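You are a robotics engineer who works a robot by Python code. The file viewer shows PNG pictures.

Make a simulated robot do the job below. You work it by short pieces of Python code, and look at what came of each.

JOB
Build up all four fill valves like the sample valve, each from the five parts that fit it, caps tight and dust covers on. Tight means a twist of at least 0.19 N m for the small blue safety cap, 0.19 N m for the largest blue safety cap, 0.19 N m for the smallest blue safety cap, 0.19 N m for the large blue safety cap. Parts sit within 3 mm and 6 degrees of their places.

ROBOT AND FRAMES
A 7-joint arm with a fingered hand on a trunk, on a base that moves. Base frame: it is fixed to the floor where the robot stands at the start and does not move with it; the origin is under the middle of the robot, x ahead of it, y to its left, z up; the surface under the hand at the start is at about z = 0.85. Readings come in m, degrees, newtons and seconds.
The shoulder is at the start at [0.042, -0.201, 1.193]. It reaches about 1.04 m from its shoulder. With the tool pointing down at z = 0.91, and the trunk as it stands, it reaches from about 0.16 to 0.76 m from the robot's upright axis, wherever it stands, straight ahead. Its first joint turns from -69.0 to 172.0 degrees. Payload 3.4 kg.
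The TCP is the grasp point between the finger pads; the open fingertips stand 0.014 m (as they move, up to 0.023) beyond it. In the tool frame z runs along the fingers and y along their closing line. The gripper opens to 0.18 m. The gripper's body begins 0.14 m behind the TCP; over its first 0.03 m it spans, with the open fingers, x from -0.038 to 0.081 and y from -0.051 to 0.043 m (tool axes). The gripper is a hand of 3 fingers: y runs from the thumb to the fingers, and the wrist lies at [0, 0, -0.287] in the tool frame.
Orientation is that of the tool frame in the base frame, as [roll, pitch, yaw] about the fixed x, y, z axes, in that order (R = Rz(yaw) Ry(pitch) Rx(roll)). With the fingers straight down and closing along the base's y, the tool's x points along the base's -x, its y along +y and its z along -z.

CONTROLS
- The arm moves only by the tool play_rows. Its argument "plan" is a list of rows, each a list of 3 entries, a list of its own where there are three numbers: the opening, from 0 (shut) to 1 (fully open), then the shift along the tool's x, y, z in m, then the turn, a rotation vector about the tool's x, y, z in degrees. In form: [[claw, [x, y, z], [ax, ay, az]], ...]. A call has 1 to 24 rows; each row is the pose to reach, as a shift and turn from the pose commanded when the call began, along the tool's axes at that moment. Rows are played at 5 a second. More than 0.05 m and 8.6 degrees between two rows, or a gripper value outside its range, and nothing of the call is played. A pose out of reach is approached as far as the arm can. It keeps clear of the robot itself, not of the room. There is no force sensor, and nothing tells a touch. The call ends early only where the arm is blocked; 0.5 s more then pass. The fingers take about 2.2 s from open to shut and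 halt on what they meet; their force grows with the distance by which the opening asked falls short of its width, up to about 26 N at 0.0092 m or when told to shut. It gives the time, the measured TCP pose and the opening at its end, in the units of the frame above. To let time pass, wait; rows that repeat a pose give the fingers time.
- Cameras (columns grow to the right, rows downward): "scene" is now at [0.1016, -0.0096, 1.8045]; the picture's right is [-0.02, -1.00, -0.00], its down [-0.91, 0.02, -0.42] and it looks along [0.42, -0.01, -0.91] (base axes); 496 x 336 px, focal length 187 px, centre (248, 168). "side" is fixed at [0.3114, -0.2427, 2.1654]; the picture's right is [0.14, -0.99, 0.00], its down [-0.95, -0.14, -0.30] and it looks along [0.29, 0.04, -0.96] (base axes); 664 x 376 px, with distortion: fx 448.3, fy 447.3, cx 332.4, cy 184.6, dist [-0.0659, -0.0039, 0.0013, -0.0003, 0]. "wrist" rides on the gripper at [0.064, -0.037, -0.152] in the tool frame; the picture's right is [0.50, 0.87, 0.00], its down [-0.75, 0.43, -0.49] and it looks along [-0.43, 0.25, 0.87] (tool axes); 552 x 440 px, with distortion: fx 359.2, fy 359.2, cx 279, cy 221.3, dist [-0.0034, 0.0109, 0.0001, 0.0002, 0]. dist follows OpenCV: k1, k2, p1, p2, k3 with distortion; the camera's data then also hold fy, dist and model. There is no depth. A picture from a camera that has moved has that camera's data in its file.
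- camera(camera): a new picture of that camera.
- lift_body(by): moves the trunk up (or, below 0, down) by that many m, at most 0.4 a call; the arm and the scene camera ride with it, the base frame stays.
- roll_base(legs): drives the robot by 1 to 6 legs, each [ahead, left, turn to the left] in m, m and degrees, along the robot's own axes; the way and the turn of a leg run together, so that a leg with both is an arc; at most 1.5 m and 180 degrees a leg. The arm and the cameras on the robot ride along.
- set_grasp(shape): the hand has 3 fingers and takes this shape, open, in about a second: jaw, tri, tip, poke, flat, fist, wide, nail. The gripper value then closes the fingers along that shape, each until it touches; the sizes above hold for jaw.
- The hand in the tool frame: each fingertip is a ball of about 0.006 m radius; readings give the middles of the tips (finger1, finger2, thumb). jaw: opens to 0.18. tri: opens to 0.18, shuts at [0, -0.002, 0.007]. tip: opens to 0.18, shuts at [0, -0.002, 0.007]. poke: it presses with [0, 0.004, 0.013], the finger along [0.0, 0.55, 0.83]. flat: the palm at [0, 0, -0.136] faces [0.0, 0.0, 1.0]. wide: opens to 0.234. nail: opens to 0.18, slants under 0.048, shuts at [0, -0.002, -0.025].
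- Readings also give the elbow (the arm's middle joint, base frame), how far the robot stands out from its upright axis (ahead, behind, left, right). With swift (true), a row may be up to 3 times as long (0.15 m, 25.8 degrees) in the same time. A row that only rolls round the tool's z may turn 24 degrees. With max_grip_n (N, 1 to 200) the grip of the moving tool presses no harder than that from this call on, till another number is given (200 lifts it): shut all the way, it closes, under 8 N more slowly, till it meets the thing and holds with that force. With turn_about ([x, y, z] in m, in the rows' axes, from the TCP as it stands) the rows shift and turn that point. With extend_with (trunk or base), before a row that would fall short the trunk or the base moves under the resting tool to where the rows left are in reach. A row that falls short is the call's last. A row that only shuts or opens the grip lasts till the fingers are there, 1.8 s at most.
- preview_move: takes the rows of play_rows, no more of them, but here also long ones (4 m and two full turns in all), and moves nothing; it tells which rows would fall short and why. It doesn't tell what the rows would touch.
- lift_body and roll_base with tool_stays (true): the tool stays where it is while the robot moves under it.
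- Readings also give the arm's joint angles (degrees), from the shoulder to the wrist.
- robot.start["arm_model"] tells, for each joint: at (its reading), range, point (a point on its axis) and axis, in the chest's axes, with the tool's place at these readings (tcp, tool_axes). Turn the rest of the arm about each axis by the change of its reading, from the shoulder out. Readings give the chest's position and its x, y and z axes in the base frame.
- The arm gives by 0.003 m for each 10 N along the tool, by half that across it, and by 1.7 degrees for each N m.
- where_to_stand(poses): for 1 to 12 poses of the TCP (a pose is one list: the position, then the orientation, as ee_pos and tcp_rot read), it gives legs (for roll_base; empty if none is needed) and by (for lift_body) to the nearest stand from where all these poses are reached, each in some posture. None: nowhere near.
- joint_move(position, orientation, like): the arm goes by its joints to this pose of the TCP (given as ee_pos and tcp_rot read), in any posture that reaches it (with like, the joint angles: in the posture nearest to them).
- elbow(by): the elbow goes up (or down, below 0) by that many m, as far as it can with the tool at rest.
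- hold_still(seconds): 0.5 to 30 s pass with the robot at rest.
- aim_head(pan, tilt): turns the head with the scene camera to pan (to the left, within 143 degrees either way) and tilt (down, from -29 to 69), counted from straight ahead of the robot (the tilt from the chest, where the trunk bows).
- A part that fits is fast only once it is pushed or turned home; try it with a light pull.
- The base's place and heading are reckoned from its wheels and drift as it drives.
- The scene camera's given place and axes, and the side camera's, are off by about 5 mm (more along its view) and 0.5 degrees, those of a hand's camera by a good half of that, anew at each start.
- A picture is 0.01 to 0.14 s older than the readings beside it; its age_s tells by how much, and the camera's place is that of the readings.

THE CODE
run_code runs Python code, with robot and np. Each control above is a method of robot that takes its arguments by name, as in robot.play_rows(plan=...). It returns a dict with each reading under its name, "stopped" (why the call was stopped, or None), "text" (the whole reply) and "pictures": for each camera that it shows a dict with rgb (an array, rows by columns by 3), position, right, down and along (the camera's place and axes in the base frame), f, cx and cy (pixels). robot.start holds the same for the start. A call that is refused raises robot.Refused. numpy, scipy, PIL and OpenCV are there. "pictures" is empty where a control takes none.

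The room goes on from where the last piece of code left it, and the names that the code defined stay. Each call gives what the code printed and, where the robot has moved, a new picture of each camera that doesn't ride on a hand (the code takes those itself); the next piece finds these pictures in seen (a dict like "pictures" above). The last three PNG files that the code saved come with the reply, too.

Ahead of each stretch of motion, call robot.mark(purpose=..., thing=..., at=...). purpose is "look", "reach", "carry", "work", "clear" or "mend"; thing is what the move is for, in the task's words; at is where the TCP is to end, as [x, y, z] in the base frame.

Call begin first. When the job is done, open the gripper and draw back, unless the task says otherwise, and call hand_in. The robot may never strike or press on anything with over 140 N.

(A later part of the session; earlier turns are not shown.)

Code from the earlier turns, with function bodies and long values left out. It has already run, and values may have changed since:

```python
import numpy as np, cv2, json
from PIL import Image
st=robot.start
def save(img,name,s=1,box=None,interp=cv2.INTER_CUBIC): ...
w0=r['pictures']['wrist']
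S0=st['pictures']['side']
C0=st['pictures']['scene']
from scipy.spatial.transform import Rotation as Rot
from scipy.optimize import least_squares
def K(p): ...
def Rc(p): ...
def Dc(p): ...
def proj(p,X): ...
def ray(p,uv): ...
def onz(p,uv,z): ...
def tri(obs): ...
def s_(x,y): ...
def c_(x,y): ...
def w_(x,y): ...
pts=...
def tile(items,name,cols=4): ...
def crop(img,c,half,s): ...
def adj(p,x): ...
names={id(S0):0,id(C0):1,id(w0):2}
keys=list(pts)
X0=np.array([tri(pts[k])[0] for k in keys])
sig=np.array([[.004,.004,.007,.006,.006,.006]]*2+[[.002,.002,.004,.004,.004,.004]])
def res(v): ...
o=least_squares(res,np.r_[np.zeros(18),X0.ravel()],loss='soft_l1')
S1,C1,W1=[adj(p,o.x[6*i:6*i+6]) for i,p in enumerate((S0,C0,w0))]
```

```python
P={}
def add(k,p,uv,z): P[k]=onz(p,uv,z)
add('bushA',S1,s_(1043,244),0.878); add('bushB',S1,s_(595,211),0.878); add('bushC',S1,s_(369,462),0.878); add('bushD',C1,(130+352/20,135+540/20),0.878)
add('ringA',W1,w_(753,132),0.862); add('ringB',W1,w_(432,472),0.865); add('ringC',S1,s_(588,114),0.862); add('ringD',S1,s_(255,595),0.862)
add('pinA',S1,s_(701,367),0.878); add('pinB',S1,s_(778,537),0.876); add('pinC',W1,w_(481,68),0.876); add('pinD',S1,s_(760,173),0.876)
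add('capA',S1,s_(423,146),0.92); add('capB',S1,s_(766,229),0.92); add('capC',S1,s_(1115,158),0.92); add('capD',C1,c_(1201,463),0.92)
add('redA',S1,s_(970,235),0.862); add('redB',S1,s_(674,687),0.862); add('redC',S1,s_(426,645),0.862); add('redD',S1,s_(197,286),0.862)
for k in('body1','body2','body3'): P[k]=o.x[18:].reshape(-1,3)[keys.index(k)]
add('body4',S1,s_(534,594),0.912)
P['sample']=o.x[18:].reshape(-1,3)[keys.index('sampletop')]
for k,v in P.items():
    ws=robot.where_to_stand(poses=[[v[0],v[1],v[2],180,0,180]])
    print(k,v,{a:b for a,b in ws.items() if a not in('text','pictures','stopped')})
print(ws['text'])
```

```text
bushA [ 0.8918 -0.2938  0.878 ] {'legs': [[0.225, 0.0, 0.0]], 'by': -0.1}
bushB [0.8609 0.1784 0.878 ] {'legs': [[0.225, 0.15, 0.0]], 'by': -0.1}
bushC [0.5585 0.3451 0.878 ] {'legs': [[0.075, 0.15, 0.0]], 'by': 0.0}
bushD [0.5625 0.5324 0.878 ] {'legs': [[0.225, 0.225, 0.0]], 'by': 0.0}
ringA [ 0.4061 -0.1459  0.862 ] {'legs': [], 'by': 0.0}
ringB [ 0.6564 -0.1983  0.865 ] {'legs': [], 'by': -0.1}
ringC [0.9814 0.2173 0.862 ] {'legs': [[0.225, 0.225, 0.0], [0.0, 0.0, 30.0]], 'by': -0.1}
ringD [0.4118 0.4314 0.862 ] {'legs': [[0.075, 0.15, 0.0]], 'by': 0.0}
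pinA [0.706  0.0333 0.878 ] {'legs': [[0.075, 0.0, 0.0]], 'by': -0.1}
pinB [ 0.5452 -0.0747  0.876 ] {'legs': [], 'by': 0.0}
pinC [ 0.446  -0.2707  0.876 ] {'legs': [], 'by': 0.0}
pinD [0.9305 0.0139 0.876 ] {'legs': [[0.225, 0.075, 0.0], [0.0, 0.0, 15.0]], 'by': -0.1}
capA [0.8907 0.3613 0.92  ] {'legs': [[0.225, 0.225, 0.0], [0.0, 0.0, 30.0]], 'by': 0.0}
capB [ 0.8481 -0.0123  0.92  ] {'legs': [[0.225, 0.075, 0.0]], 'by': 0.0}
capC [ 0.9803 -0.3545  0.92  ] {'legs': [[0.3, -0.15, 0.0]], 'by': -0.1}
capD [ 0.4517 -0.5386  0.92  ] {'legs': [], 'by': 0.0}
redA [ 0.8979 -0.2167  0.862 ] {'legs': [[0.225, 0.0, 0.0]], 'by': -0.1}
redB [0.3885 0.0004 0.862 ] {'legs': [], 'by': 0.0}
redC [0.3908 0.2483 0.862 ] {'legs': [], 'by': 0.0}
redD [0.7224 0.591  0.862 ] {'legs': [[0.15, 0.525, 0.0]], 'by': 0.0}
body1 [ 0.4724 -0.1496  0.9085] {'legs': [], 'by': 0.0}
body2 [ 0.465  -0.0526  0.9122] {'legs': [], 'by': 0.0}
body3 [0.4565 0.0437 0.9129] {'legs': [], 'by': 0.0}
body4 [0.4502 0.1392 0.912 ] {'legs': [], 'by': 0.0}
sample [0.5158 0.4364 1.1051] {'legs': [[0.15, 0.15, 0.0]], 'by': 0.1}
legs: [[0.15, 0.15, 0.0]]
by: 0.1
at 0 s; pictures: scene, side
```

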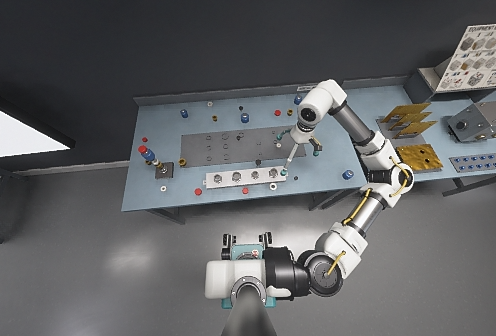

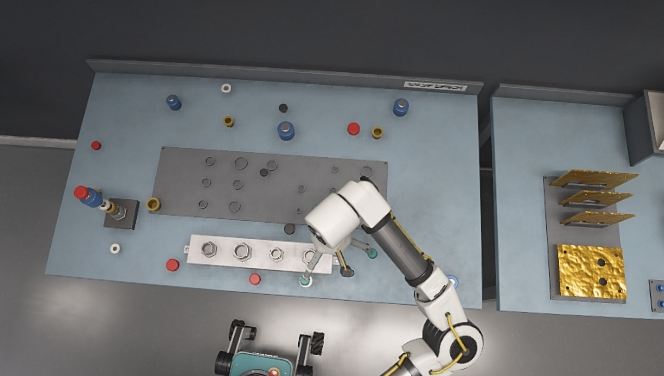

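```python
am=st['arm_model']; Q0=np.array(am['at']); QR=np.array(am['range']); AP=np.array(am['point']); AX=np.array(am['axis']); AX/=np.linalg.norm(AX,axis=1,keepdims=True)
def ortho(M):
    u,_,vt=np.linalg.svd(np.array(M,float)); return u@vt
T0p=np.array(am['tcp']); T0R=ortho(np.array(am['tool_axes']).T)
def rodr(a,t):
    Kx=np.array([[0,-a[2],a[1]],[a[2],0,-a[0]],[-a[1],a[0],0]]); return np.eye(3)+np.sin(t)*Kx+(1-np.cos(t))*Kx@Kx
def fk(q,full=False):
    R=np.eye(3);t=np.zeros(3);ps=[];axs=[]
    for i in range(7):
        ps.append(R@AP[i]+t);axs.append(R@AX[i])
        Ri=rodr(AX[i],np.radians(q[i]-Q0[i])); t=R@(AP[i]-Ri@AP[i])+t; R=R@Ri
    p=R@T0p+t; Rt=R@T0R
    return (p,Rt,np.array(ps),np.array(axs)) if full else (p,Rt)
CH0=(np.array(st['chest position']),ortho(np.array(st['chest axes']).T))
p,Rt,ps,axs=fk(Q0,True); print(CH0[0]+CH0[1]@p); print(CH0[0]+ps@CH0[1].T)
def Rdown(yaw): return Rot.from_euler('xyz',[180,0,yaw],degrees=True).as_matrix()
def ik(pw,Rw,ch,q0,margin=3,free_yaw=False,it=80):
    pt=ch[1].T@(np.array(pw)-ch[0]); Rt=ch[1].T@Rw; q=np.array(q0,float)
    lo=QR[:,0]+margin; hi=QR[:,1]-margin
    q=np.clip(q,lo,hi)
    for _ in range(it):
        p,R,ps,axs=fk(q,True)
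        e=np.r_[pt-p,0.3*Rot.from_matrix(Rt@R.T).as_rotvec()]
        if free_yaw: e[3:]=0.3*np.cross(R[:,2],Rt[:,2])
        if np.linalg.norm(e)<2e-4: break
        J=np.vstack([np.cross(axs,p-ps).T,0.3*axs.T])
        if free_yaw: J[3:]=(np.eye(3)-np.outer(R[:,2],R[:,2]))@J[3:]
        act=np.ones(7,bool)
        for _2 in range(3):
            Ja=J*act; dq=np.degrees(Ja.T@np.linalg.solve(Ja@Ja.T+1e-4*np.eye(6),e))
            bad=((q<=lo+1e-6)&(dq<0))|((q>=hi-1e-6)&(dq>0))
            if not bad.any(): break
            act&=~bad
        q=np.clip(q+dq*min(1,15/max(1e-9,abs(dq).max())),lo,hi)
    return q,np.linalg.norm(e)
for z in (0.87,0.95,1.02):
    print('z',z)
    for x in np.arange(0.85,0.1,-0.05):
        row=''
        for y in np.arange(0.6,-0.8,-0.05):
            q,e=ik([x,y,z],Rdown(180),CH0,Q0,free_yaw=True,it=40)
            row+='#' if e<1e-3 else '.'
        print('%.2f'%x,row)
print('y from 0.6 to -0.75')
for uv,z in [((130+590/5,170+450/5),1.28),((130+590/5,170+372/5),0.5),((130+590/5,170+372/5),0.7),((130+590/5,170+412/5),0.7),((130+590/5,170+315/5),0.1)]: print(onz(C1,uv,z))
print(tri([(C1,(130+625/5,170+415/5)),(S1,(180+468/5,270+515/5))]))
print(tri([(C1,(130+590/5,170+372/5)),(S1,(180+425/5,270+422/5))]))
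print(tri([(C1,(130+697/5,170+337/5)),(S1,(180+690/5,270+367/5))]))
```

```text
[ 0.4771 -0.204   1.0939]
[[ 0.0416 -0.1247  1.193 ]
 [ 0.0415 -0.1996  1.1931]
 [ 0.1151 -0.2884  1.1987]
 [ 0.3085 -0.4768  1.2258]
 [ 0.3953 -0.4164  1.2784]
 [ 0.4764 -0.2029  1.3812]
 [ 0.4766 -0.203   1.3261]]
z 0.87
0.85 ............................
0.80 ............................
0.75 ............#########.......
0.70 ..........#############.....
0.65 ........#################...
0.60 .......###################..
0.55 .......####################.
0.50 ......######################
0.45 ......######################
0.40 ......######################
0.35 ......######################
0.30 ......######################
0.25 .......#######.....#########
0.20 .......######.......########
0.15 ........####.........#######
z 0.95
0.85 ............................
0.80 ............................
0.75 ............#########.......
0.70 ..........#############.....
0.65 ........#################...
0.60 .......###################..
0.55 .......####################.
0.50 ......######################
0.45 ......######################
0.40 ......######################
0.35 ......######################
0.30 ......######################
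0.25 .......#######.....#########
0.20 .......######.......########
0.15 ........####.........#######
z 1.02
0.85 ............................
0.80 ............................
0.75 .............#######........
0.70 ..........#############.....
0.65 .........################...
0.60 ........##################..
0.55 .......####################.
0.50 .......#####################
0.45 ......######################
0.40 ......######################
0.35 ......######################
0.30 ......######################
0.25 ......#########...##########
0.20 .......######.......########
0.15 .......######.......########
y from 0.6 to -0.75
[ 0.0792 -0.0083  1.28  ]
[ 0.1363 -0.0072  0.5   ]
[ 0.131  -0.0078  0.7   ]
[ 0.0911 -0.0066  0.7   ]
[ 0.2382 -0.0088  0.1   ]
(array([ 0.0853, -0.0517,  0.393 ]), [array([-0.3, -0.3]), array([0.4, 0.7])])
(array([ 0.1424, -0.0046,  0.3644]), [array([-0.3, -0.4]), array([0.5, 0.8])])
(array([ 0.1995, -0.1903,  0.0921]), [array([-0.2, -0.2]), array([0.3, 0.5])])
at 0 s; pictures: none, as the robot has not moved
```

```python
def Rof(r): return Rot.from_euler('xyz',r['tcp_rot'],degrees=True).as_matrix()
cur=st
def row_to(pw,Rw,claw,p0,R0):
    return [float(claw),[float(v) for v in R0.T@(np.array(pw)-p0)],[float(v) for v in Rot.from_matrix(R0.T@Rw).as_rotvec(degrees=True)]]
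for x in (0.74,0.78,0.80,0.83,0.86,0.90,0.95,1.0):
    r=robot.preview_move(plan=[row_to([x,-0.2,0.87],Rdown(180),1,np.array(st['ee_pos']),Rof(st))])
    print(x,r['text'])
```

```text
0.74 every row is in reach
fingertips at the last pose, as now bent (base frame): [[0.656, -0.151, 0.864], [0.822, -0.151, 0.864], [0.739, -0.295, 0.864]]
0.78 every row is in reach
fingertips at the last pose, as now bent (base frame): [[0.696, -0.151, 0.864], [0.862, -0.151, 0.864], [0.779, -0.295, 0.864]]
0.8 would fall short: row 1 (row 1: joint 4 at its end (1 is at the shoulder); short by 0.014 m and 0.0 degrees; the last pose is in reach with the trunk moved by -0.05 m; with extend_with the robot looks for a place from which the rows are in reach)
fingertips at the last pose, as now bent (base frame): [[0.716, -0.151, 0.864], [0.882, -0.151, 0.864], [0.799, -0.295, 0.864]]
0.83 would fall short: row 1 (row 1: joint 4 at its end (1 is at the shoulder); short by 0.051 m and 0.0 degrees; the last pose is in reach with the trunk moved by -0.1 m; with extend_with the robot looks for a place from which the rows are in reach)
fingertips at the last pose, as now bent (base frame): [[0.746, -0.151, 0.864], [0.912, -0.151, 0.864], [0.829, -0.295, 0.864]]
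0.86 would fall short: row 1 (row 1: joint 4 at its end (1 is at the shoulder); short by 0.084 m and 0.0 degrees; the last pose is in reach with the trunk moved by -0.2 m; with extend_with the robot looks for a place from which the rows are in reach)
fingertips at the last pose, as now bent (base frame): [[0.776, -0.151, 0.864], [0.942, -0.151, 0.864], [0.859, -0.295, 0.864]]
0.9 would fall short: row 1 (row 1: joint 4 at its end (1 is at the shoulder); short by 0.128 m and 0.0 degrees; no clear posture reaches the last pose from here; it does with the base 0.1 m ahead and 0.0 to the left and the trunk moved by -0.3; with extend_with the robot looks for a place from which the rows are in reach)
fingertips at the last pose, as now bent (base frame): [[0.816, -0.151, 0.864], [0.982, -0.151, 0.864], [0.899, -0.295, 0.864]]
0.95 would fall short: row 1 (row 1: joint 4 at its end (1 is at the shoulder); short by 0.18 m and 0.0 degrees; no clear posture reaches the last pose from here; it does with the base 0.2 m ahead and 0.0 to the left and the trunk moved by -0.15; with extend_with the robot looks for a place from which the rows are in reach)
fingertips at the last pose, as now bent (base frame): [[0.866, -0.151, 0.864], [1.032, -0.151, 0.864], [0.949, -0.295, 0.864]]
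1.0 would fall short: row 1 (row 1: joint 4 at its end (1 is at the shoulder); short by 0.233 m and 0.0 degrees; no clear posture reaches the last pose from here; it does with the base 0.2 m ahead and 0.0 to the left and the trunk moved by -0.3; with extend_with the robot looks for a place from which the rows are in reach)
fingertips at the last pose, as now bent (base frame): [[0.916, -0.151, 0.864], [1.082, -0.151, 0.864], [0.999, -0.295, 0.864]]
at 0 s; pictures: scene, side
```

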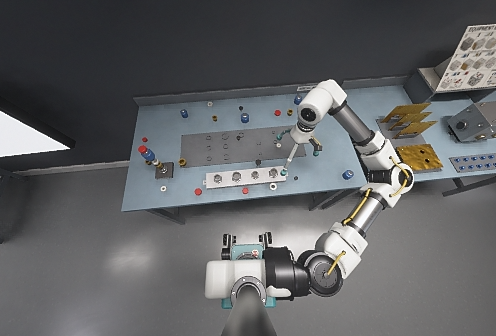

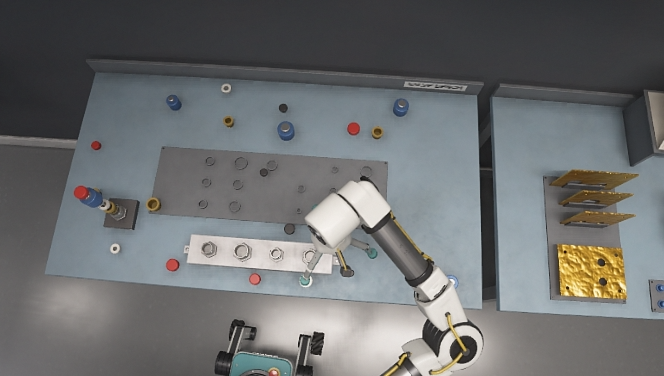

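```python
for uv in [(265,272),(900,203),(965,193)]: print('leg foot',onz(C1,(130+uv[0]/5,170+uv[1]/5),0.0))
def chest_at(bx,by,hd,dz=0.0,dx=0.0):
    R=Rot.from_euler('z',hd,degrees=True).as_matrix(); return (np.array([bx,by,0])+R@(CH0[0]+[dx,0,dz]),R@CH0[1])
ch=chest_at(0.075,0.40,30,0.1,-0.02)
print('shoulder',ch[0]+ch[1]@AP[1])
for k,v in P.items():
    out=[]
    for dz in (0,0.1):
        q,e=ik(v+[0,0,dz],Rdown(210),ch,Q0,free_yaw=True); ps=fk(q,True)[2]
        out.append((np.round(q).astype(int).tolist(),round(e,3),np.round(ch[0]+ch[1]@ps[3],2).tolist()))
    print(k,out)
save(C0['rgb'],'a.png',8,(115,195,260,265),cv2.INTER_LANCZOS4)
save(S0['rgb'],'b.png',6,(280,160,500,376),cv2.INTER_LANCZOS4)
```

```text
leg foot [0.34   0.5952 0.    ]
leg foot [ 0.4321 -0.6084  0.    ]
leg foot [ 0.4474 -0.7363  0.    ]
shoulder [0.1935 0.2379 1.2931]
bushA [([86, 72, -144, 20, -17, 63, 130], np.float64(0.186), [0.49, -0.01, 1.25]), ([78, 75, -3, 5, -161, 78, 110], np.float64(0.103), [0.47, -0.03, 1.29])]
bushB [([73, 61, -75, 46, -95, 81, 142], np.float64(0.0), [0.53, 0.06, 1.23]), ([82, 64, -73, 50, -98, 91, 142], np.float64(0.0), [0.53, 0.05, 1.26])]
bushC [([68, 71, -79, 114, -104, 81, 142], np.float64(0.0), [0.49, 0.0, 1.23]), ([76, 73, -74, 118, -95, 92, 142], np.float64(0.0), [0.49, -0.01, 1.26])]
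bushD [([74, 43, -81, 97, -105, 87, 142], np.float64(0.0), [0.56, 0.18, 1.19]), ([82, 43, -77, 100, -98, 96, 142], np.float64(0.0), [0.57, 0.18, 1.24])]
ringA [([86, 140, -113, 103, -90, 61, 142], np.float64(0.0), [0.09, -0.13, 1.32]), ([72, 144, -99, 107, -78, 64, 142], np.float64(0.0), [0.08, -0.12, 1.4])]
ringB [([80, 102, -110, 58, -68, 64, 142], np.float64(0.0), [0.34, -0.12, 1.3]), ([83, 107, -92, 61, -81, 80, 142], np.float64(0.0), [0.31, -0.13, 1.31])]
ringC [([69, 38, -5, 20, -161, 85, 128], np.float64(0.048), [0.56, 0.18, 1.2]), ([88, 38, -16, 5, -161, 87, 128], np.float64(0.041), [0.58, 0.19, 1.29])]
ringD [([67, 54, -84, 128, -113, 87, 142], np.float64(0.0), [0.54, 0.1, 1.18]), ([76, 54, -78, 133, -99, 95, 142], np.float64(0.0), [0.55, 0.1, 1.22])]
pinA [([69, 93, -86, 80, -85, 69, 142], np.float64(0.0), [0.4, -0.09, 1.29]), ([76, 97, -79, 83, -87, 84, 142], np.float64(0.0), [0.38, -0.1, 1.3])]
pinB [([77, 119, -103, 97, -85, 61, 142], np.float64(0.0), [0.24, -0.14, 1.33]), ([82, 124, -90, 101, -85, 78, 142], np.float64(0.0), [0.2, -0.15, 1.33])]
pinC [([93, 133, -111, 76, -84, 70, 142], np.float64(0.0), [0.14, -0.14, 1.28]), ([92, 136, -95, 79, -87, 84, 142], np.float64(0.0), [0.12, -0.14, 1.3])]
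pinD [([75, 52, -4, 5, -161, 81, 124], np.float64(0.035), [0.55, 0.09, 1.24]), ([75, 54, -4, 20, -161, 95, 125], np.float64(0.025), [0.54, 0.08, 1.25])]
capA [([82, 40, -74, 32, -102, 87, 142], np.float64(0.0), [0.57, 0.2, 1.24]), ([90, 41, -74, 35, -103, 95, 142], np.float64(0.0), [0.58, 0.19, 1.28])]
capB [([76, 72, -77, 36, -89, 83, 142], np.float64(0.0), [0.49, -0.0, 1.25]), ([86, 74, -72, 38, -100, 95, 142], np.float64(0.0), [0.49, -0.01, 1.28])]
capC [([53, 73, 20, 13, -161, 67, 114], np.float64(0.196), [0.46, -0.04, 1.25]), ([105, 75, -29, 5, -161, 67, 116], np.float64(0.202), [0.47, -0.03, 1.34])]
capD [([109, 109, -144, 5, -50, 74, 46], np.float64(0.058), [0.29, -0.13, 1.24]), ([114, 108, -38, 14, -161, 90, 110], np.float64(0.064), [0.29, -0.14, 1.28])]
redA [([74, 64, -144, 5, -5, 72, 131], np.float64(0.16), [0.51, 0.03, 1.2]), ([78, 70, -4, 5, -161, 81, 113], np.float64(0.077), [0.49, -0.01, 1.29])]
redB [([74, 134, -111, 125, -100, 53, 142], np.float64(0.0), [0.14, -0.14, 1.37]), ([80, 144, -96, 130, -90, 72, 142], np.float64(0.0), [0.07, -0.12, 1.36])]
redC [([61, 91, -89, 141, -115, 70, 154], np.float64(0.006), [0.41, -0.08, 1.28]), ([21, 101, -33, 141, -92, 73, 169], np.float64(0.031), [0.39, -0.09, 1.35])]
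redD [([77, 28, -78, 57, -105, 84, 142], np.float64(0.0), [0.56, 0.27, 1.19]), ([84, 30, -77, 61, -101, 93, 142], np.float64(0.0), [0.57, 0.27, 1.24])]
body1 [([85, 133, -104, 97, -86, 69, 142], np.float64(0.0), [0.14, -0.14, 1.32]), ([88, 136, -89, 99, -86, 86, 142], np.float64(0.0), [0.12, -0.14, 1.32])]
body2 [([80, 132, -101, 113, -89, 66, 142], np.float64(0.0), [0.15, -0.14, 1.35]), ([86, 136, -88, 115, -86, 84, 142], np.float64(0.0), [0.12, -0.14, 1.33])]
body3 [([73, 126, -97, 125, -94, 64, 142], np.float64(0.0), [0.2, -0.14, 1.36]), ([82, 131, -84, 127, -86, 83, 142], np.float64(0.0), [0.16, -0.14, 1.34])]
body4 [([67, 114, -89, 134, -99, 66, 142], np.float64(0.0), [0.28, -0.13, 1.35]), ([78, 119, -79, 136, -87, 83, 142], np.float64(0.0), [0.24, -0.14, 1.34])]
sample [([90, 56, -69, 116, -84, 107, 142], np.float64(0.0), [0.55, 0.1, 1.29]), ([105, 53, -73, 110, -74, 112, 142], np.float64(0.0), [0.55, 0.11, 1.35])]
at 0 s; pictures: a.png, b.png
```

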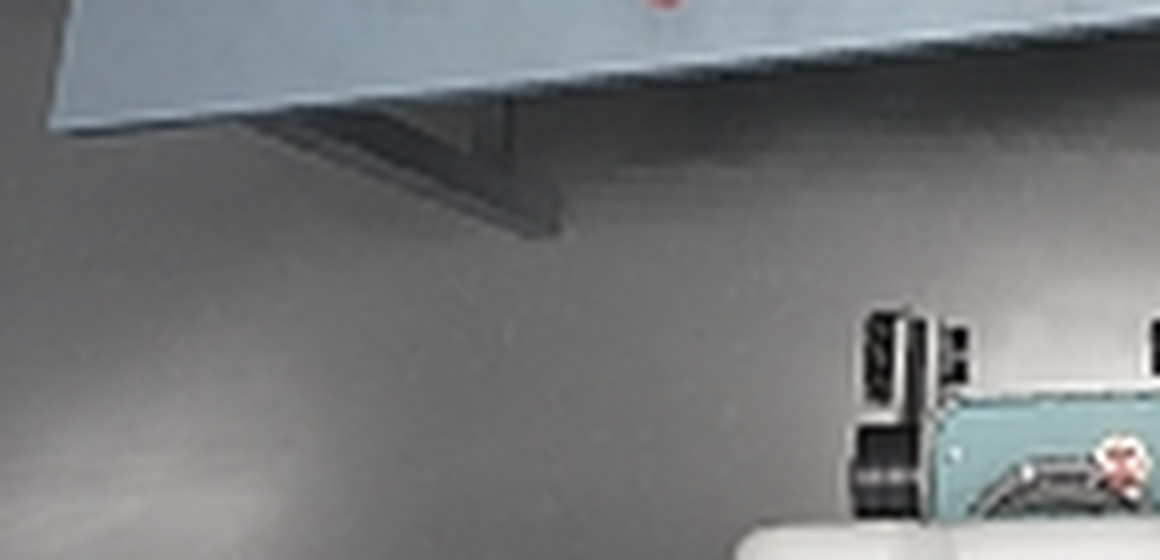

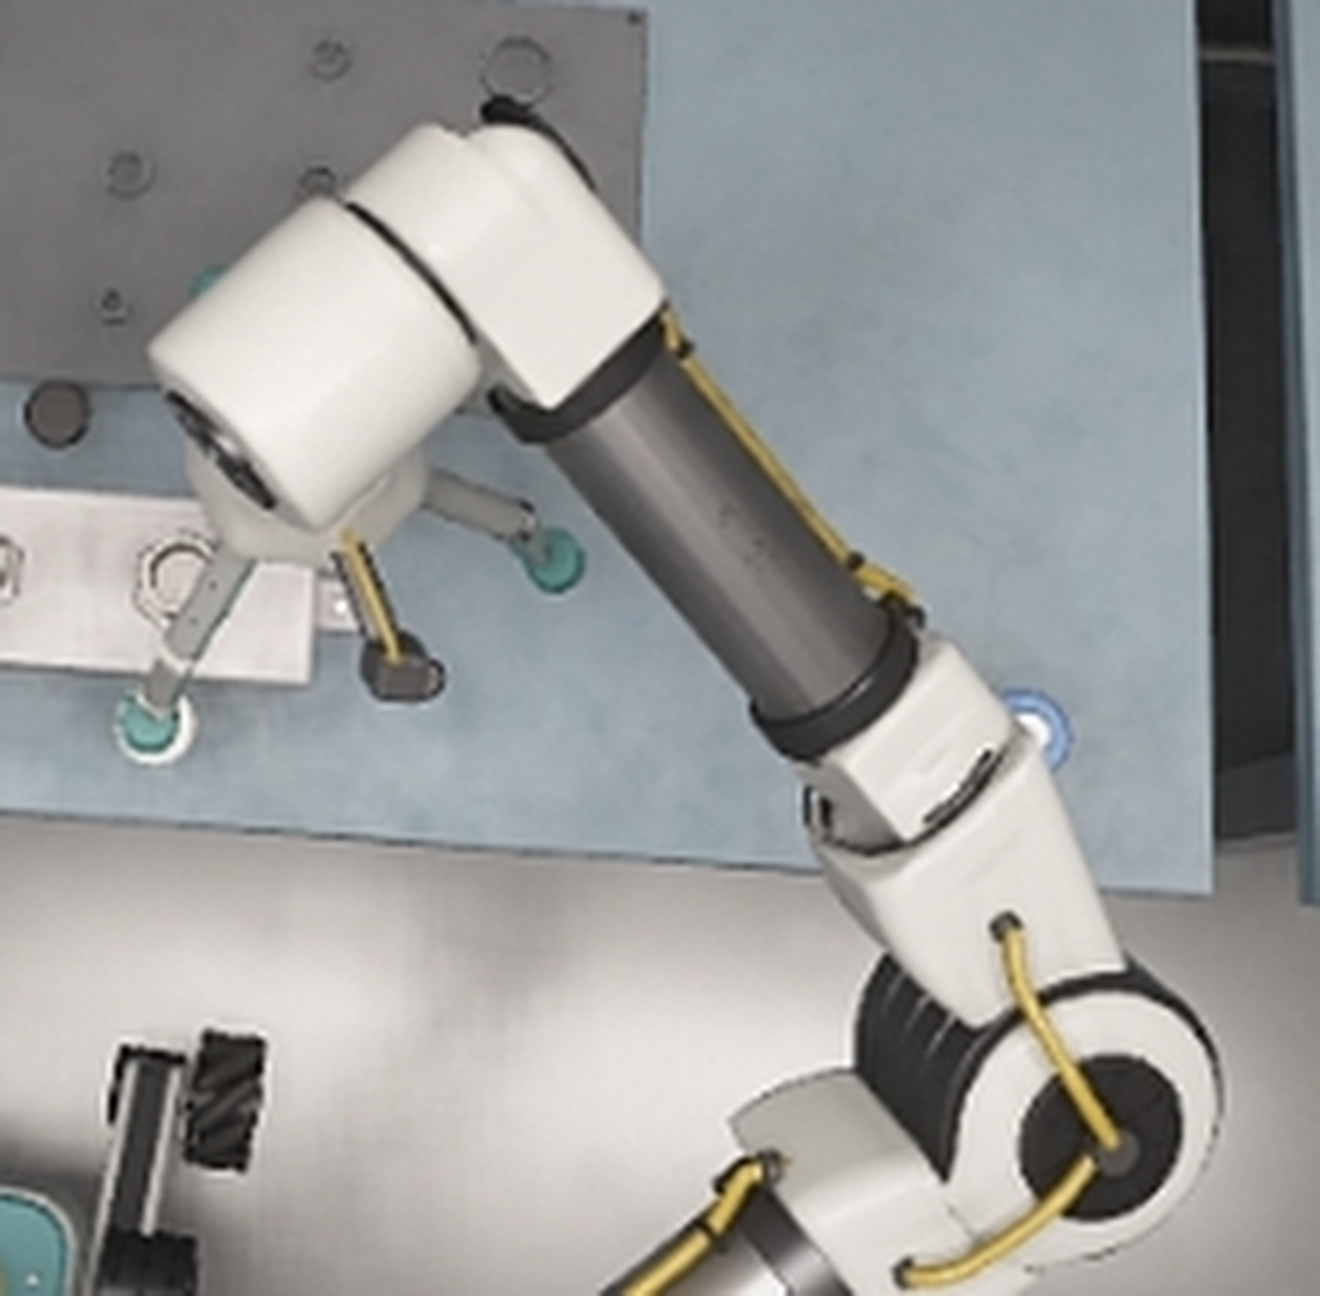

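```python
import pickle
LOG=[]; PICS=[dict(pic=w0,p=np.array(st['ee_pos']),R=Rof(st),tips=np.array(st['fingertips']),op=st['opening'],stand=0,tag='start')]
STAND=0; cur=st; CLAW=1.0
def rep(r,full=False):
    global cur
    cur=r; LOG.append({k:v for k,v in r.items() if k!='pictures'})
    print('t=%.1f'%r['clock'],'pos',r['ee_pos'],'rot',r['tcp_rot'],'open',r['opening'],'q',r['joint angles'],'elbow',r['elbow'],'STOP:' if r['stopped'] else '',r['stopped'] or '')
    if full: print(r['text'])
    return r
def snap(tag):
    w=robot.camera(camera='wrist')['pictures']['wrist']
    PICS.append(dict(pic=w,p=np.array(cur['ee_pos']),R=Rof(cur),tips=np.array(cur['fingertips']),op=cur['opening'],stand=STAND,tag=tag))
    print('pic',len(PICS)-1,tag); return len(PICS)-1
def arc_leg(target):
    x,y,h=cur['robot x, y, heading']; th=np.radians(target[2]-h)
    d=Rot.from_euler('z',-h,degrees=True).as_matrix()[:2,:2]@(np.array(target[:2])-[x,y])
    if abs(th)>1e-4:
        M=np.array([[np.sin(th),-(1-np.cos(th))],[1-np.cos(th),np.sin(th)]])/th; d=np.linalg.solve(M,d)
    return [float(d[0]),float(d[1]),float(np.degrees(th))]
robot.mark(purpose='reach',thing='largest brass bush',at=[0.5585,0.345,0.88])
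rep(robot.lift_body(by=0.1,tool_stays=True),True)
i=snap('after lift')
```

```text
t=2.1 pos [0.4808, -0.2099, 1.0911] rot [179.8, -0.1, 180.0] open 0.18 q [87.4, 52.7, -72.2, 102.7, -88.9, 105.3, 139.8] elbow [0.2826, -0.488, 1.2856]  
clock: 2.1
ee_pos: [0.4808, -0.2099, 1.0911]
tcp_rot: [179.8, -0.1, 180.0]
opening: 0.18
shape: jaw
fingertips: [[0.0835, 0.0477, 0.0064], [-0.0832, 0.0483, 0.0064], [0.0, -0.0955, 0.0066]]
joint angles: [87.4, 52.7, -72.2, 102.7, -88.9, 105.3, 139.8]
elbow: [0.2826, -0.488, 1.2856]
trunk travel left (down, up): [-0.4, 0.142]
robot x, y, heading: [0.0003, 0.0018, 0.1]
stands out: [0.585, 0.255, 0.238, 0.575]
chest position: [0.0076, -0.0063, 1.2924]
chest axes: [[0.9998, 0.0001, -0.018], [0.0, 1.0, 0.0046], [0.018, -0.0046, 0.9998]]
head pan, tilt: [-1.3, 65.2]
pic 1 after lift
at 2 s; pictures: scene, side
```

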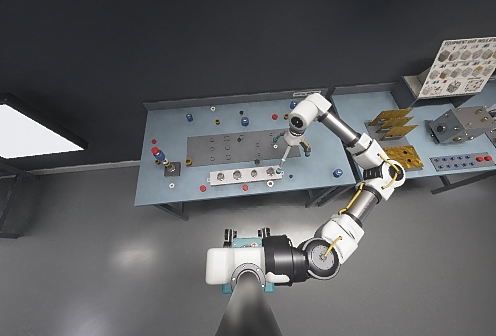

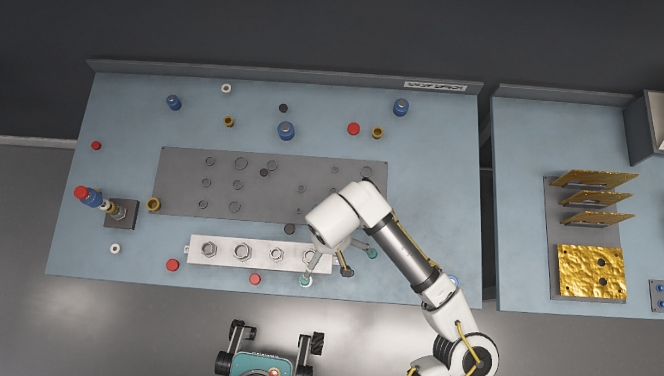

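```python
leg=arc_leg([0.095,0.418,25]); print(leg)
rep(robot.roll_base(legs=[leg],tool_stays=True),True); STAND=1
i=snap('after roll'); save(PICS[i]['pic']['rgb'],'a.png',2)
```

```text
[0.18432111439049717, 0.388729987831166, 24.9]
t=11.4 pos [0.465, -0.2227, 1.0914] rot [180.0, 0.1, 178.9] open 0.18 q [84.1, 130.7, -76.4, 88.1, -86.0, 98.3, 73.1] elbow [0.1172, -0.1376, 1.3279]  
clock: 11.4
ee_pos: [0.465, -0.2227, 1.0914]
tcp_rot: [180.0, 0.1, 178.9]
opening: 0.18
shape: jaw
fingertips: [[0.0835, 0.0477, 0.0064], [-0.0832, 0.0483, 0.0064], [0.0, -0.0955, 0.0066]]
joint angles: [84.1, 130.7, -76.4, 88.1, -86.0, 98.3, 73.1]
elbow: [0.1172, -0.1376, 1.3279]
trunk travel left (down, up): [-0.4, 0.142]
robot x, y, heading: [0.0945, 0.4153, 24.0]
stands out: [0.289, 0.291, 0.264, 0.831]
chest position: [0.101, 0.4046, 1.2935]
chest axes: [[0.9153, 0.4026, -0.0142], [-0.4025, 0.9154, 0.0067], [0.0157, -0.0004, 0.9999]]
head pan, tilt: [-1.3, 65.2]
pic 2 after roll
at 11 s; pictures: scene, side, a.png
```

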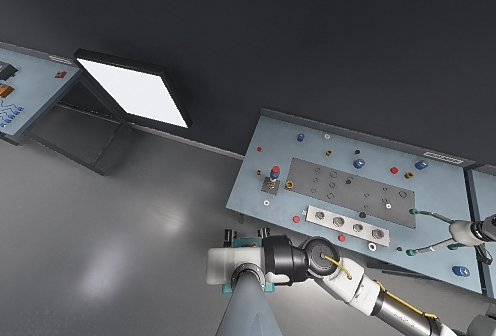

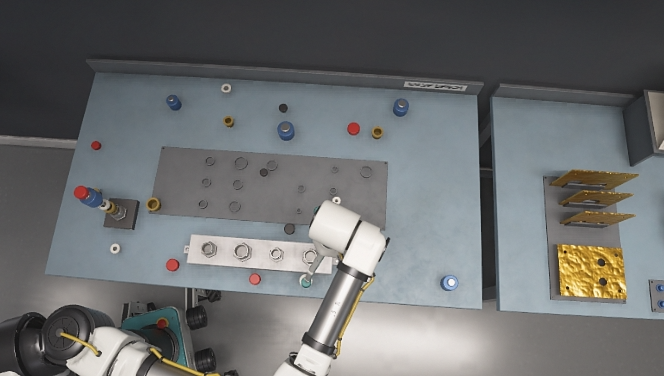

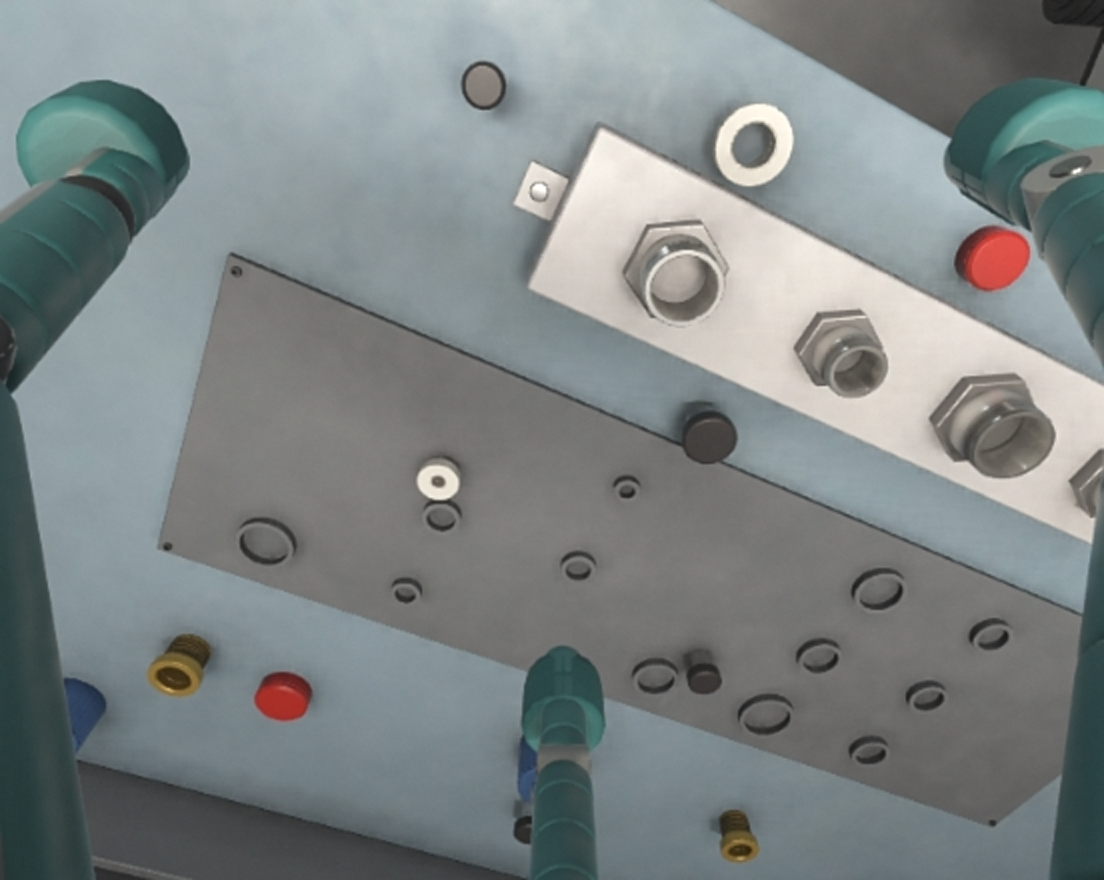

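```python
def yaw_of(R): return np.degrees(np.arctan2(R[1,0],R[0,0]))
YAW=178.9   # unwrapped tool yaw
CMD=dict(p=np.array(cur['ee_pos']),R=Rof(cur))   # my track of the commanded pose
def near(a,ref): return ref+(a-ref+180)%360-180
def make_path(wps,p0,y0,c0,v=0.22,vend=0.03,acc=0.45,blend=0.04,wyaw=41.,zslow=0.0,vslow=0.04):
    # wps: list of (pos,yaw or None,opening in m or None); returns rows (pos,yaw,claw) at 5 Hz
    N=[np.r_[p0,y0,c0]]
    for p,y,o in wps:
        N.append(np.r_[p,N[-1][3] if y is None else y,N[-1][4] if o is None else o/0.18])
    N=np.array(N)
    def L(a,b): return max(np.linalg.norm(b[:3]-a[:3]),abs(b[3]-a[3])/wyaw*v,abs(b[4]-a[4])*2.0*v,1e-6)
    pts_=[N[0]]
    for i in range(1,len(N)-1):
        la,lb=L(N[i-1],N[i]),L(N[i],N[i+1]); bl=blend[i-1] if np.ndim(blend) else blend
        a=N[i]+(N[i-1]-N[i])*min(bl/la,.5); b=N[i]+(N[i+1]-N[i])*min(bl/lb,.5)
        for t in np.linspace(0,1,9): pts_.append((1-t)**2*a+2*t*(1-t)*N[i]+t*t*b)
    pts_.append(N[-1]); pts_=np.array(pts_)
    s=np.r_[0,np.cumsum([L(a,b) for a,b in zip(pts_[:-1],pts_[1:])])]
    ss=np.linspace(0,s[-1],600); rem=s[-1]-ss
    vv=np.minimum(np.minimum(v,np.sqrt(0.02**2+2*acc*ss)),np.where(rem<zslow,np.minimum(vslow,np.sqrt(vend**2+2*acc*rem)),np.sqrt((vslow if zslow else vend)**2+2*acc*np.maximum(rem-zslow,0))))
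    tt=np.r_[0,np.cumsum(np.diff(ss)/(0.5*(vv[1:]+vv[:-1])))]
    n=max(1,int(np.ceil(tt[-1]/0.2-1e-6)))
    sq=np.interp(np.arange(1,n+1)/n*tt[-1],tt,ss)
    return np.array([np.interp(sq,s,pts_[:,k]) for k in range(5)]).T
def rows_for(path,p0,R0,y0):
    rows=[]
    for x in path:
        rv=Rot.from_matrix(R0.T@Rdown(x[3])).as_rotvec(degrees=True)
        want=-(x[3]-y0)
        if abs(want)>170:
            tilt=Rot.from_matrix(R0.T@Rdown(y0)).as_rotvec(degrees=True); rv=np.array([0,0,want+tilt[2]])
        rows.append([float(np.clip(x[4],0,1)),[float(a) for a in R0.T@(x[:3]-p0)],[float(a) for a in rv]])
    return rows
def play(path,**kw):
    global YAW,CLAW
    k=0; r=None
    while k<len(path):
        left=len(path)-k; n=left if left<=24 else int(np.ceil(left/np.ceil(left/24)))
        ch=path[k:k+n]
        r=robot.play_rows(plan=rows_for(ch,CMD['p'],CMD['R'],YAW),**kw); rep(r)
        YAW=ch[-1][3]; CLAW=ch[-1][4]; CMD['p']=ch[-1][:3].copy(); CMD['R']=Rdown(YAW)
        if r['stopped']:
            print(r['text']); CMD['p']=np.array(r['ee_pos']); CMD['R']=Rof(r); YAW=near(yaw_of(CMD['R']),YAW); break
        k+=n
    print('   meas-cmd mm',np.round((np.array(r['ee_pos'])-CMD['p'])*1e3,1),'deg',np.round(Rot.from_matrix(Rof(r)@CMD['R'].T).as_rotvec(degrees=True),2))
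    return r
def check(path):
    idx=np.unique(np.linspace(0,len(path)-1,min(24,len(path))).astype(int))
    t=robot.preview_move(plan=rows_for(path[idx],CMD['p'],CMD['R'],YAW))['text'].split('\n')[0]
    return t
def go(wps,grip=None,force=False,**kw):
    path=make_path(wps,CMD['p'],YAW,CLAW,**kw)
    t=check(path)
    if not t.startswith('every row') and not force:
        raise RuntimeError(t)
    return play(path,**({'max_grip_n':grip} if grip else {}))
r=go([([0.44,-0.06,1.01],205,0.10)])
print(r['fingertips'],r['pictures'].keys())
i=snap('over block 1'); save(PICS[i]['pic']['rgb'],'a.png',2)
```

```text
t=14.0 pos [0.4397, -0.0587, 1.0101] rot [179.6, -0.2, -155.1] open 0.0988 q [88.2, 134.7, -87.7, 118.5, -88.2, 89.5, 72.7] elbow [0.0883, -0.1321, 1.3058]  
   meas-cmd mm [-0.3  1.3  0.1] deg [ 0.28  0.35 -0.1 ]
[[0.0495, 0.0274, 0.0076], [-0.0493, 0.0281, 0.0069], [-0.0001, -0.0568, 0.0069]] dict_keys([])
pic 3 over block 1
at 14 s; pictures: scene, side, a.png
```

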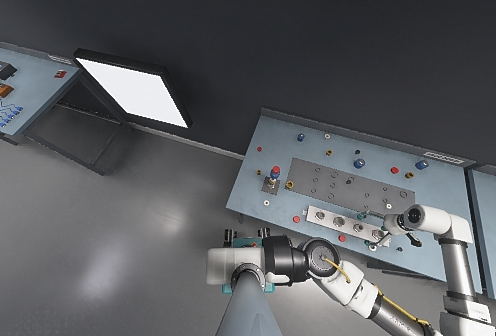

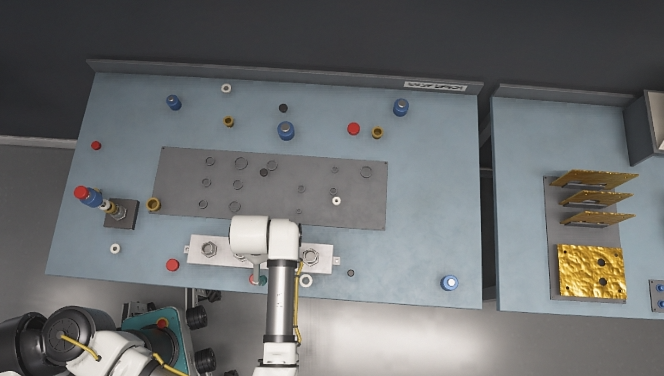

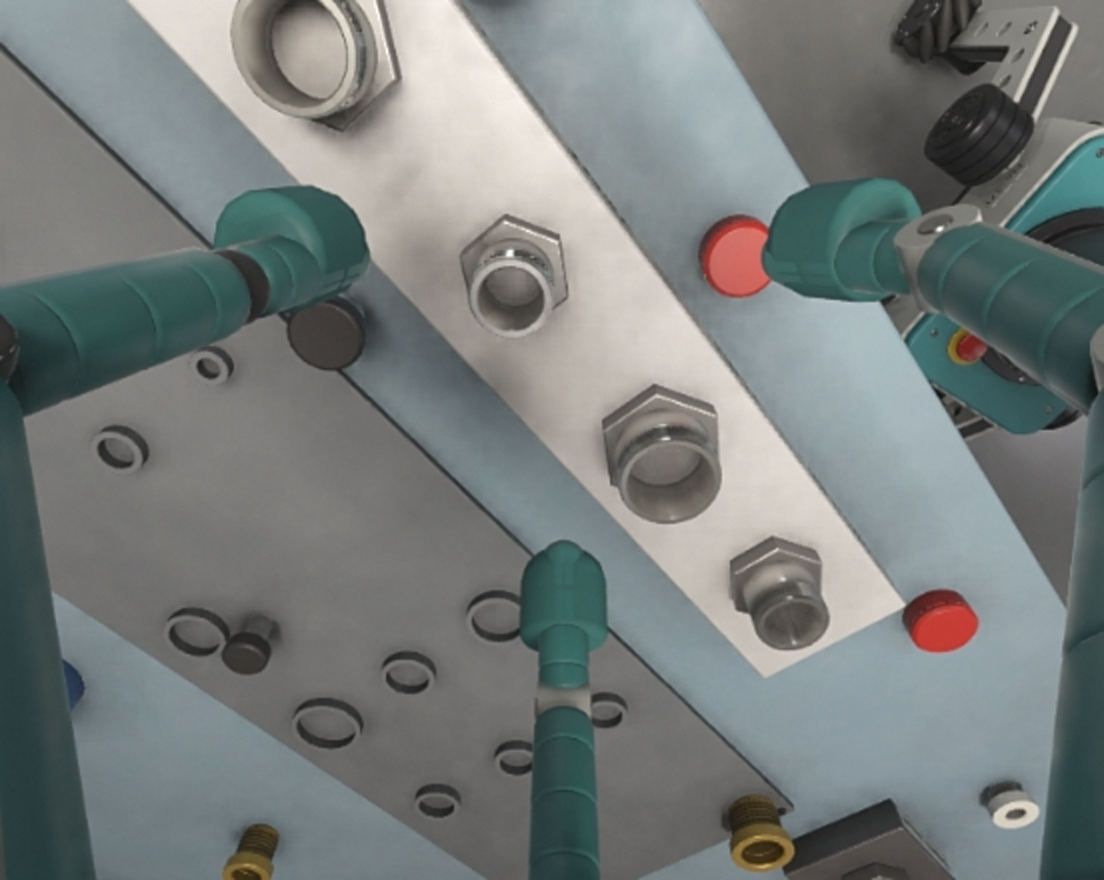

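```python
r=go([([0.46,0.10,1.00],255,0.062)])
print(r['fingertips'])
i=snap('over block 2'); save(PICS[i]['pic']['rgb'],'a.png',2)
```

```text
t=16.6 pos [0.4606, 0.1022, 1.0015] rot [179.9, -0.1, -105.1] open 0.0617 q [88.9, 116.5, -89.3, 133.4, -90.4, 88.9, 55.8] elbow [0.212, -0.1473, 1.3036]  
   meas-cmd mm [0.6 2.2 1.5] deg [-0.07  0.12 -0.1 ]
[[0.0321, 0.018, 0.0069], [-0.0319, 0.0183, 0.0067], [0.0003, -0.0364, 0.0074]]
pic 4 over block 2
at 17 s; pictures: scene, side, a.png
```

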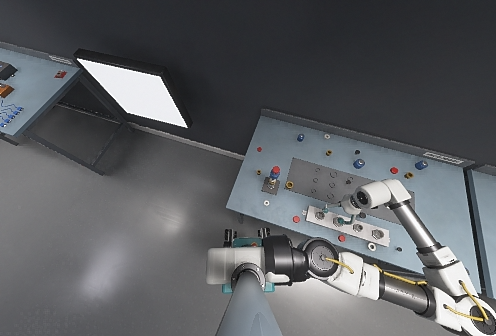

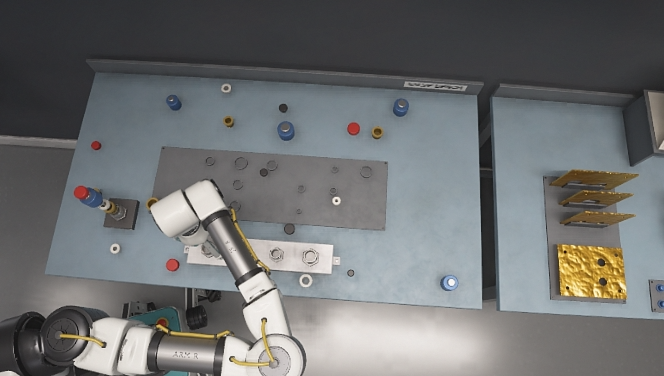

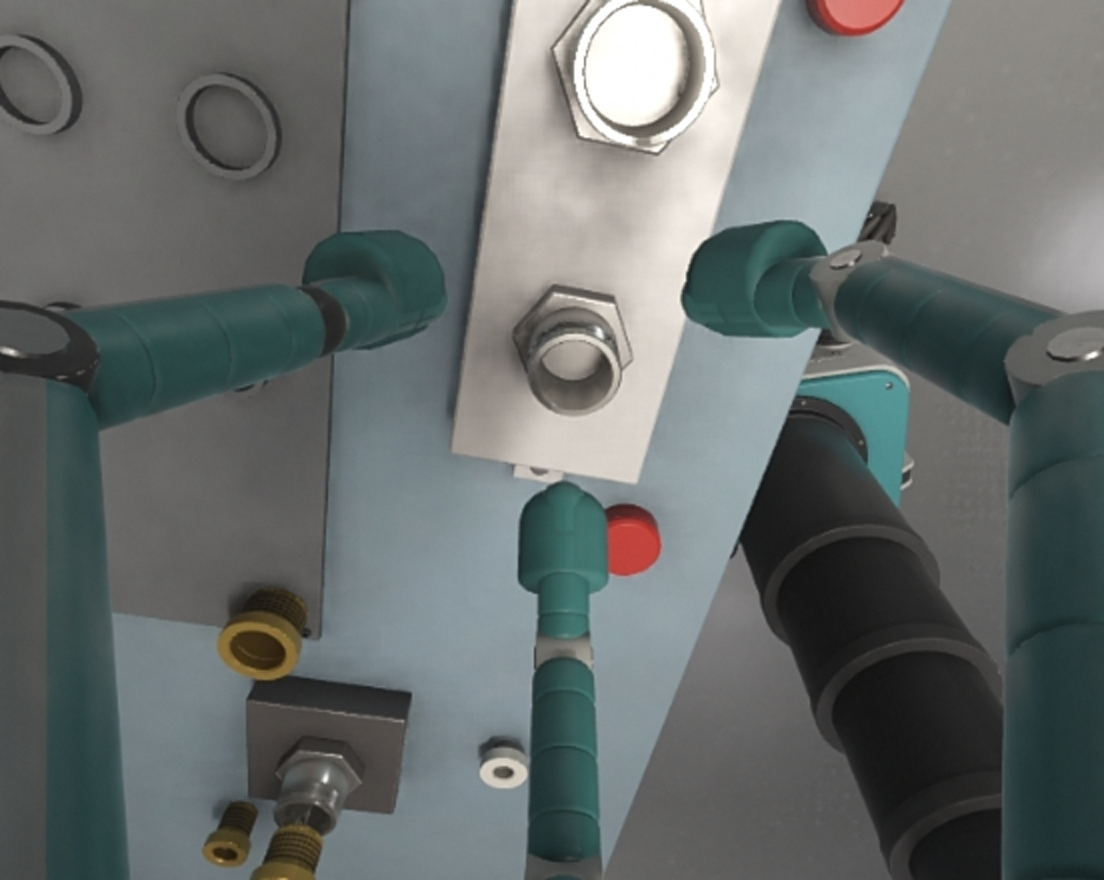

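```python
# camera in the tool frame, from the given data
Ms=[(q['R'].T@(q['pic']['position']-q['p']),q['R'].T@Rc(q['pic']).T) for q in PICS]
for t,R in Ms: print(t,Rot.from_matrix(Ms[0][1].T@R).as_rotvec(degrees=True))
CT=np.mean([m[0] for m in Ms],0); CR=ortho(np.mean([m[1] for m in Ms],0))
def cam_at(p,R):
    q={k:v for k,v in w0.items() if k!='rgb'}; q['position']=np.array(p)+R@CT; q['right'],q['down'],q['along']=(R@CR).T; return q
print('bushC',tri([(PICS[3]['pic'],w_(762,847)),(PICS[4]['pic'],w_(259,646))]))
print('ringD',tri([(PICS[3]['pic'],w_(1015,813)),(PICS[4]['pic'],w_(504,771))]))
print('sample body top',onz(PICS[4]['pic'],w_(304,818),0.912))
for pos,yw in [([0.525,0.27,1.03],215),([0.535,0.28,1.04],220),([0.535,0.29,1.05],225),([0.535,0.27,1.05],230)]:
    c=cam_at(pos,Rdown(yw)); print(pos,yw,[np.round(proj(c,[0.51,0.43,z])[0]*2).tolist() for z in(0.91,0.96,1.0,1.04,1.08)],proj(c,[0.55,0.335,0.88])*2)
```

```text
[ 0.0643 -0.0368 -0.1531] [0. 0. 0.]
[ 0.0642 -0.0368 -0.1532] [ 0.1044  0.0026 -0.0135]
[ 0.0629 -0.0373 -0.1515] [0.0376 0.1782 0.1005]
[ 0.0641 -0.0375 -0.1532] [ 0.0832 -0.1289 -0.0948]
[ 0.0633 -0.0369 -0.1542] [0.0649 0.0923 0.0178]
bushC (array([0.5583, 0.3422, 0.8796]), [array([-1.3, -0.2]), array([1.2, 1.1])])
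ringD (array([0.4086, 0.4272, 0.866 ]), [array([-0.9, -0.4]), array([0.4, 0.7])])
sample body top [0.5185 0.4304 0.912 ]
[0.525, 0.27, 1.03] 215 [[729.0, 548.0], [754.0, 622.0], [780.0, 700.0], [814.0, 801.0], [860.0, 939.0]] [[569.0962 389.1575]]
[0.535, 0.28, 1.04] 220 [[713.0, 525.0], [735.0, 595.0], [758.0, 667.0], [788.0, 760.0], [828.0, 887.0]] [[568.815 355.527]]
[0.535, 0.29, 1.05] 225 [[681.0, 507.0], [698.0, 573.0], [716.0, 640.0], [738.0, 727.0], [769.0, 844.0]] [[552.7608 328.8071]]
[0.535, 0.27, 1.05] 230 [[661.0, 546.0], [675.0, 615.0], [689.0, 685.0], [707.0, 774.0], [731.0, 892.0]] [[551.5856 366.2683]]
at 17 s; pictures: none, as the robot has not moved
```

```python
a=robot.camera(camera='wrist')['pictures']['wrist']; b=PICS[4]['pic']
print(a['position'],b['position'],a['along'],b['along'],a['age_s'],b['age_s'])
ga,gb=[cv2.cvtColor(x['rgb'],cv2.COLOR_RGB2GRAY).astype(np.float32) for x in(a,b)]
print(cv2.phaseCorrelate(ga[0:110,60:380],gb[0:110,60:380]), np.abs(ga-gb).mean())
PICS[4]['pic_early']=b; PICS[4]['pic']=a
r=go([([0.535,0.28,1.04],220,None)])
i=snap('sample view'); save(PICS[i]['pic']['rgb'],'a.png',2)
```

```text
[0.4801 0.0317 1.1557] [0.4801 0.0317 1.1557] [-0.1294  0.4752 -0.8703] [-0.1294  0.4752 -0.8703] 0.026 0.026
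((-0.004782409788475661, 0.0021847832544708012), 0.9929793520271778) 1.2785902
t=19.0 pos [0.5357, 0.2836, 1.0407] rot [-179.9, 0.2, -140.0] open 0.0617 q [88.8, 78.1, -81.7, 125.2, -87.2, 95.5, 120.9] elbow [0.4489, -0.0542, 1.294]  
   meas-cmd mm [0.7 3.6 0.7] deg [ 0.05 -0.22 -0.  ]
pic 5 sample view
at 19 s; pictures: scene, side, a.png
```

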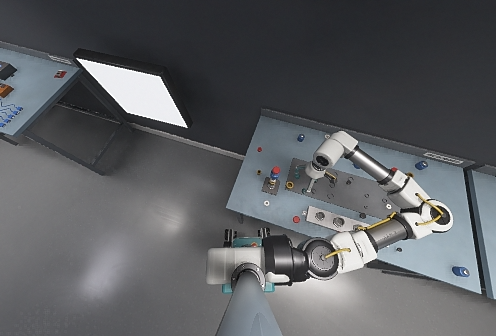

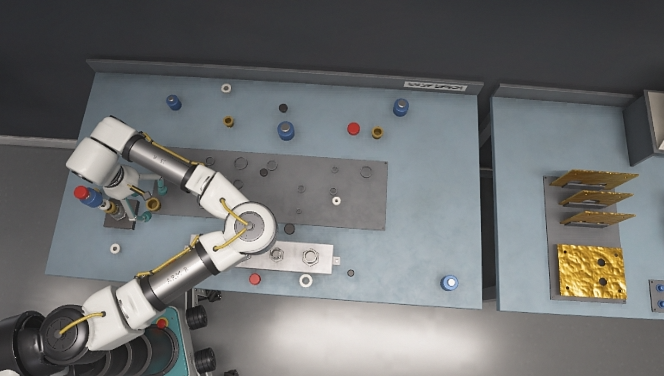

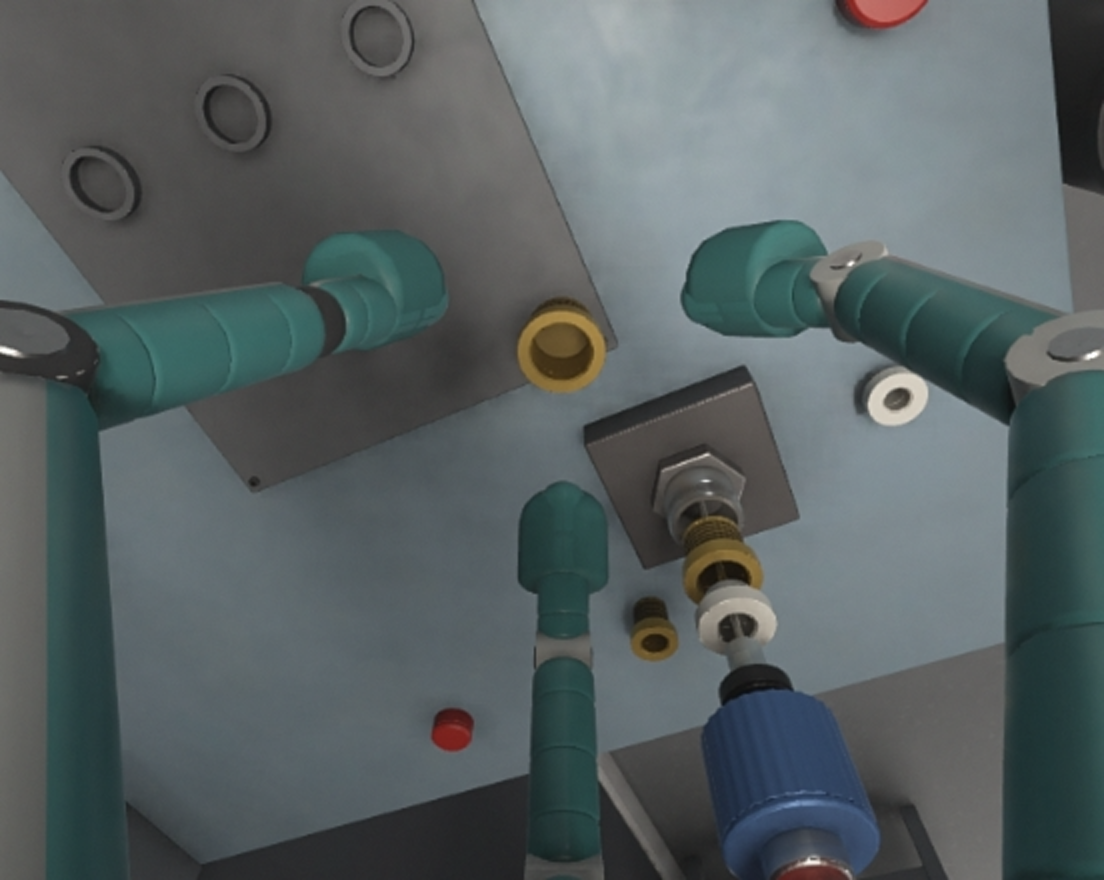

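```python
save(PICS[5]['pic']['rgb'][::-1,::-1],'a.png',5,(80,0,310,300),cv2.INTER_LANCZOS4)
tile([crop(PICS[4]['pic']['rgb'],(287,175),48,7),crop(PICS[3]['pic']['rgb'],(331,227),48,7),crop(PICS[4]['pic']['rgb'],(132,315),48,7),crop(PICS[3]['pic']['rgb'],(495,395),48,7)],'b.png',2)
q=PICS[5]; print(q['R'].T@(q['pic']['position']-q['p']),Rot.from_matrix(Ms[0][1].T@q['R'].T@Rc(q['pic']).T).as_rotvec(degrees=True))
```

```text
[ 0.0629 -0.0367 -0.1525] [0.2276 0.0584 0.0259]
at 19 s; pictures: a.png, b.png
```

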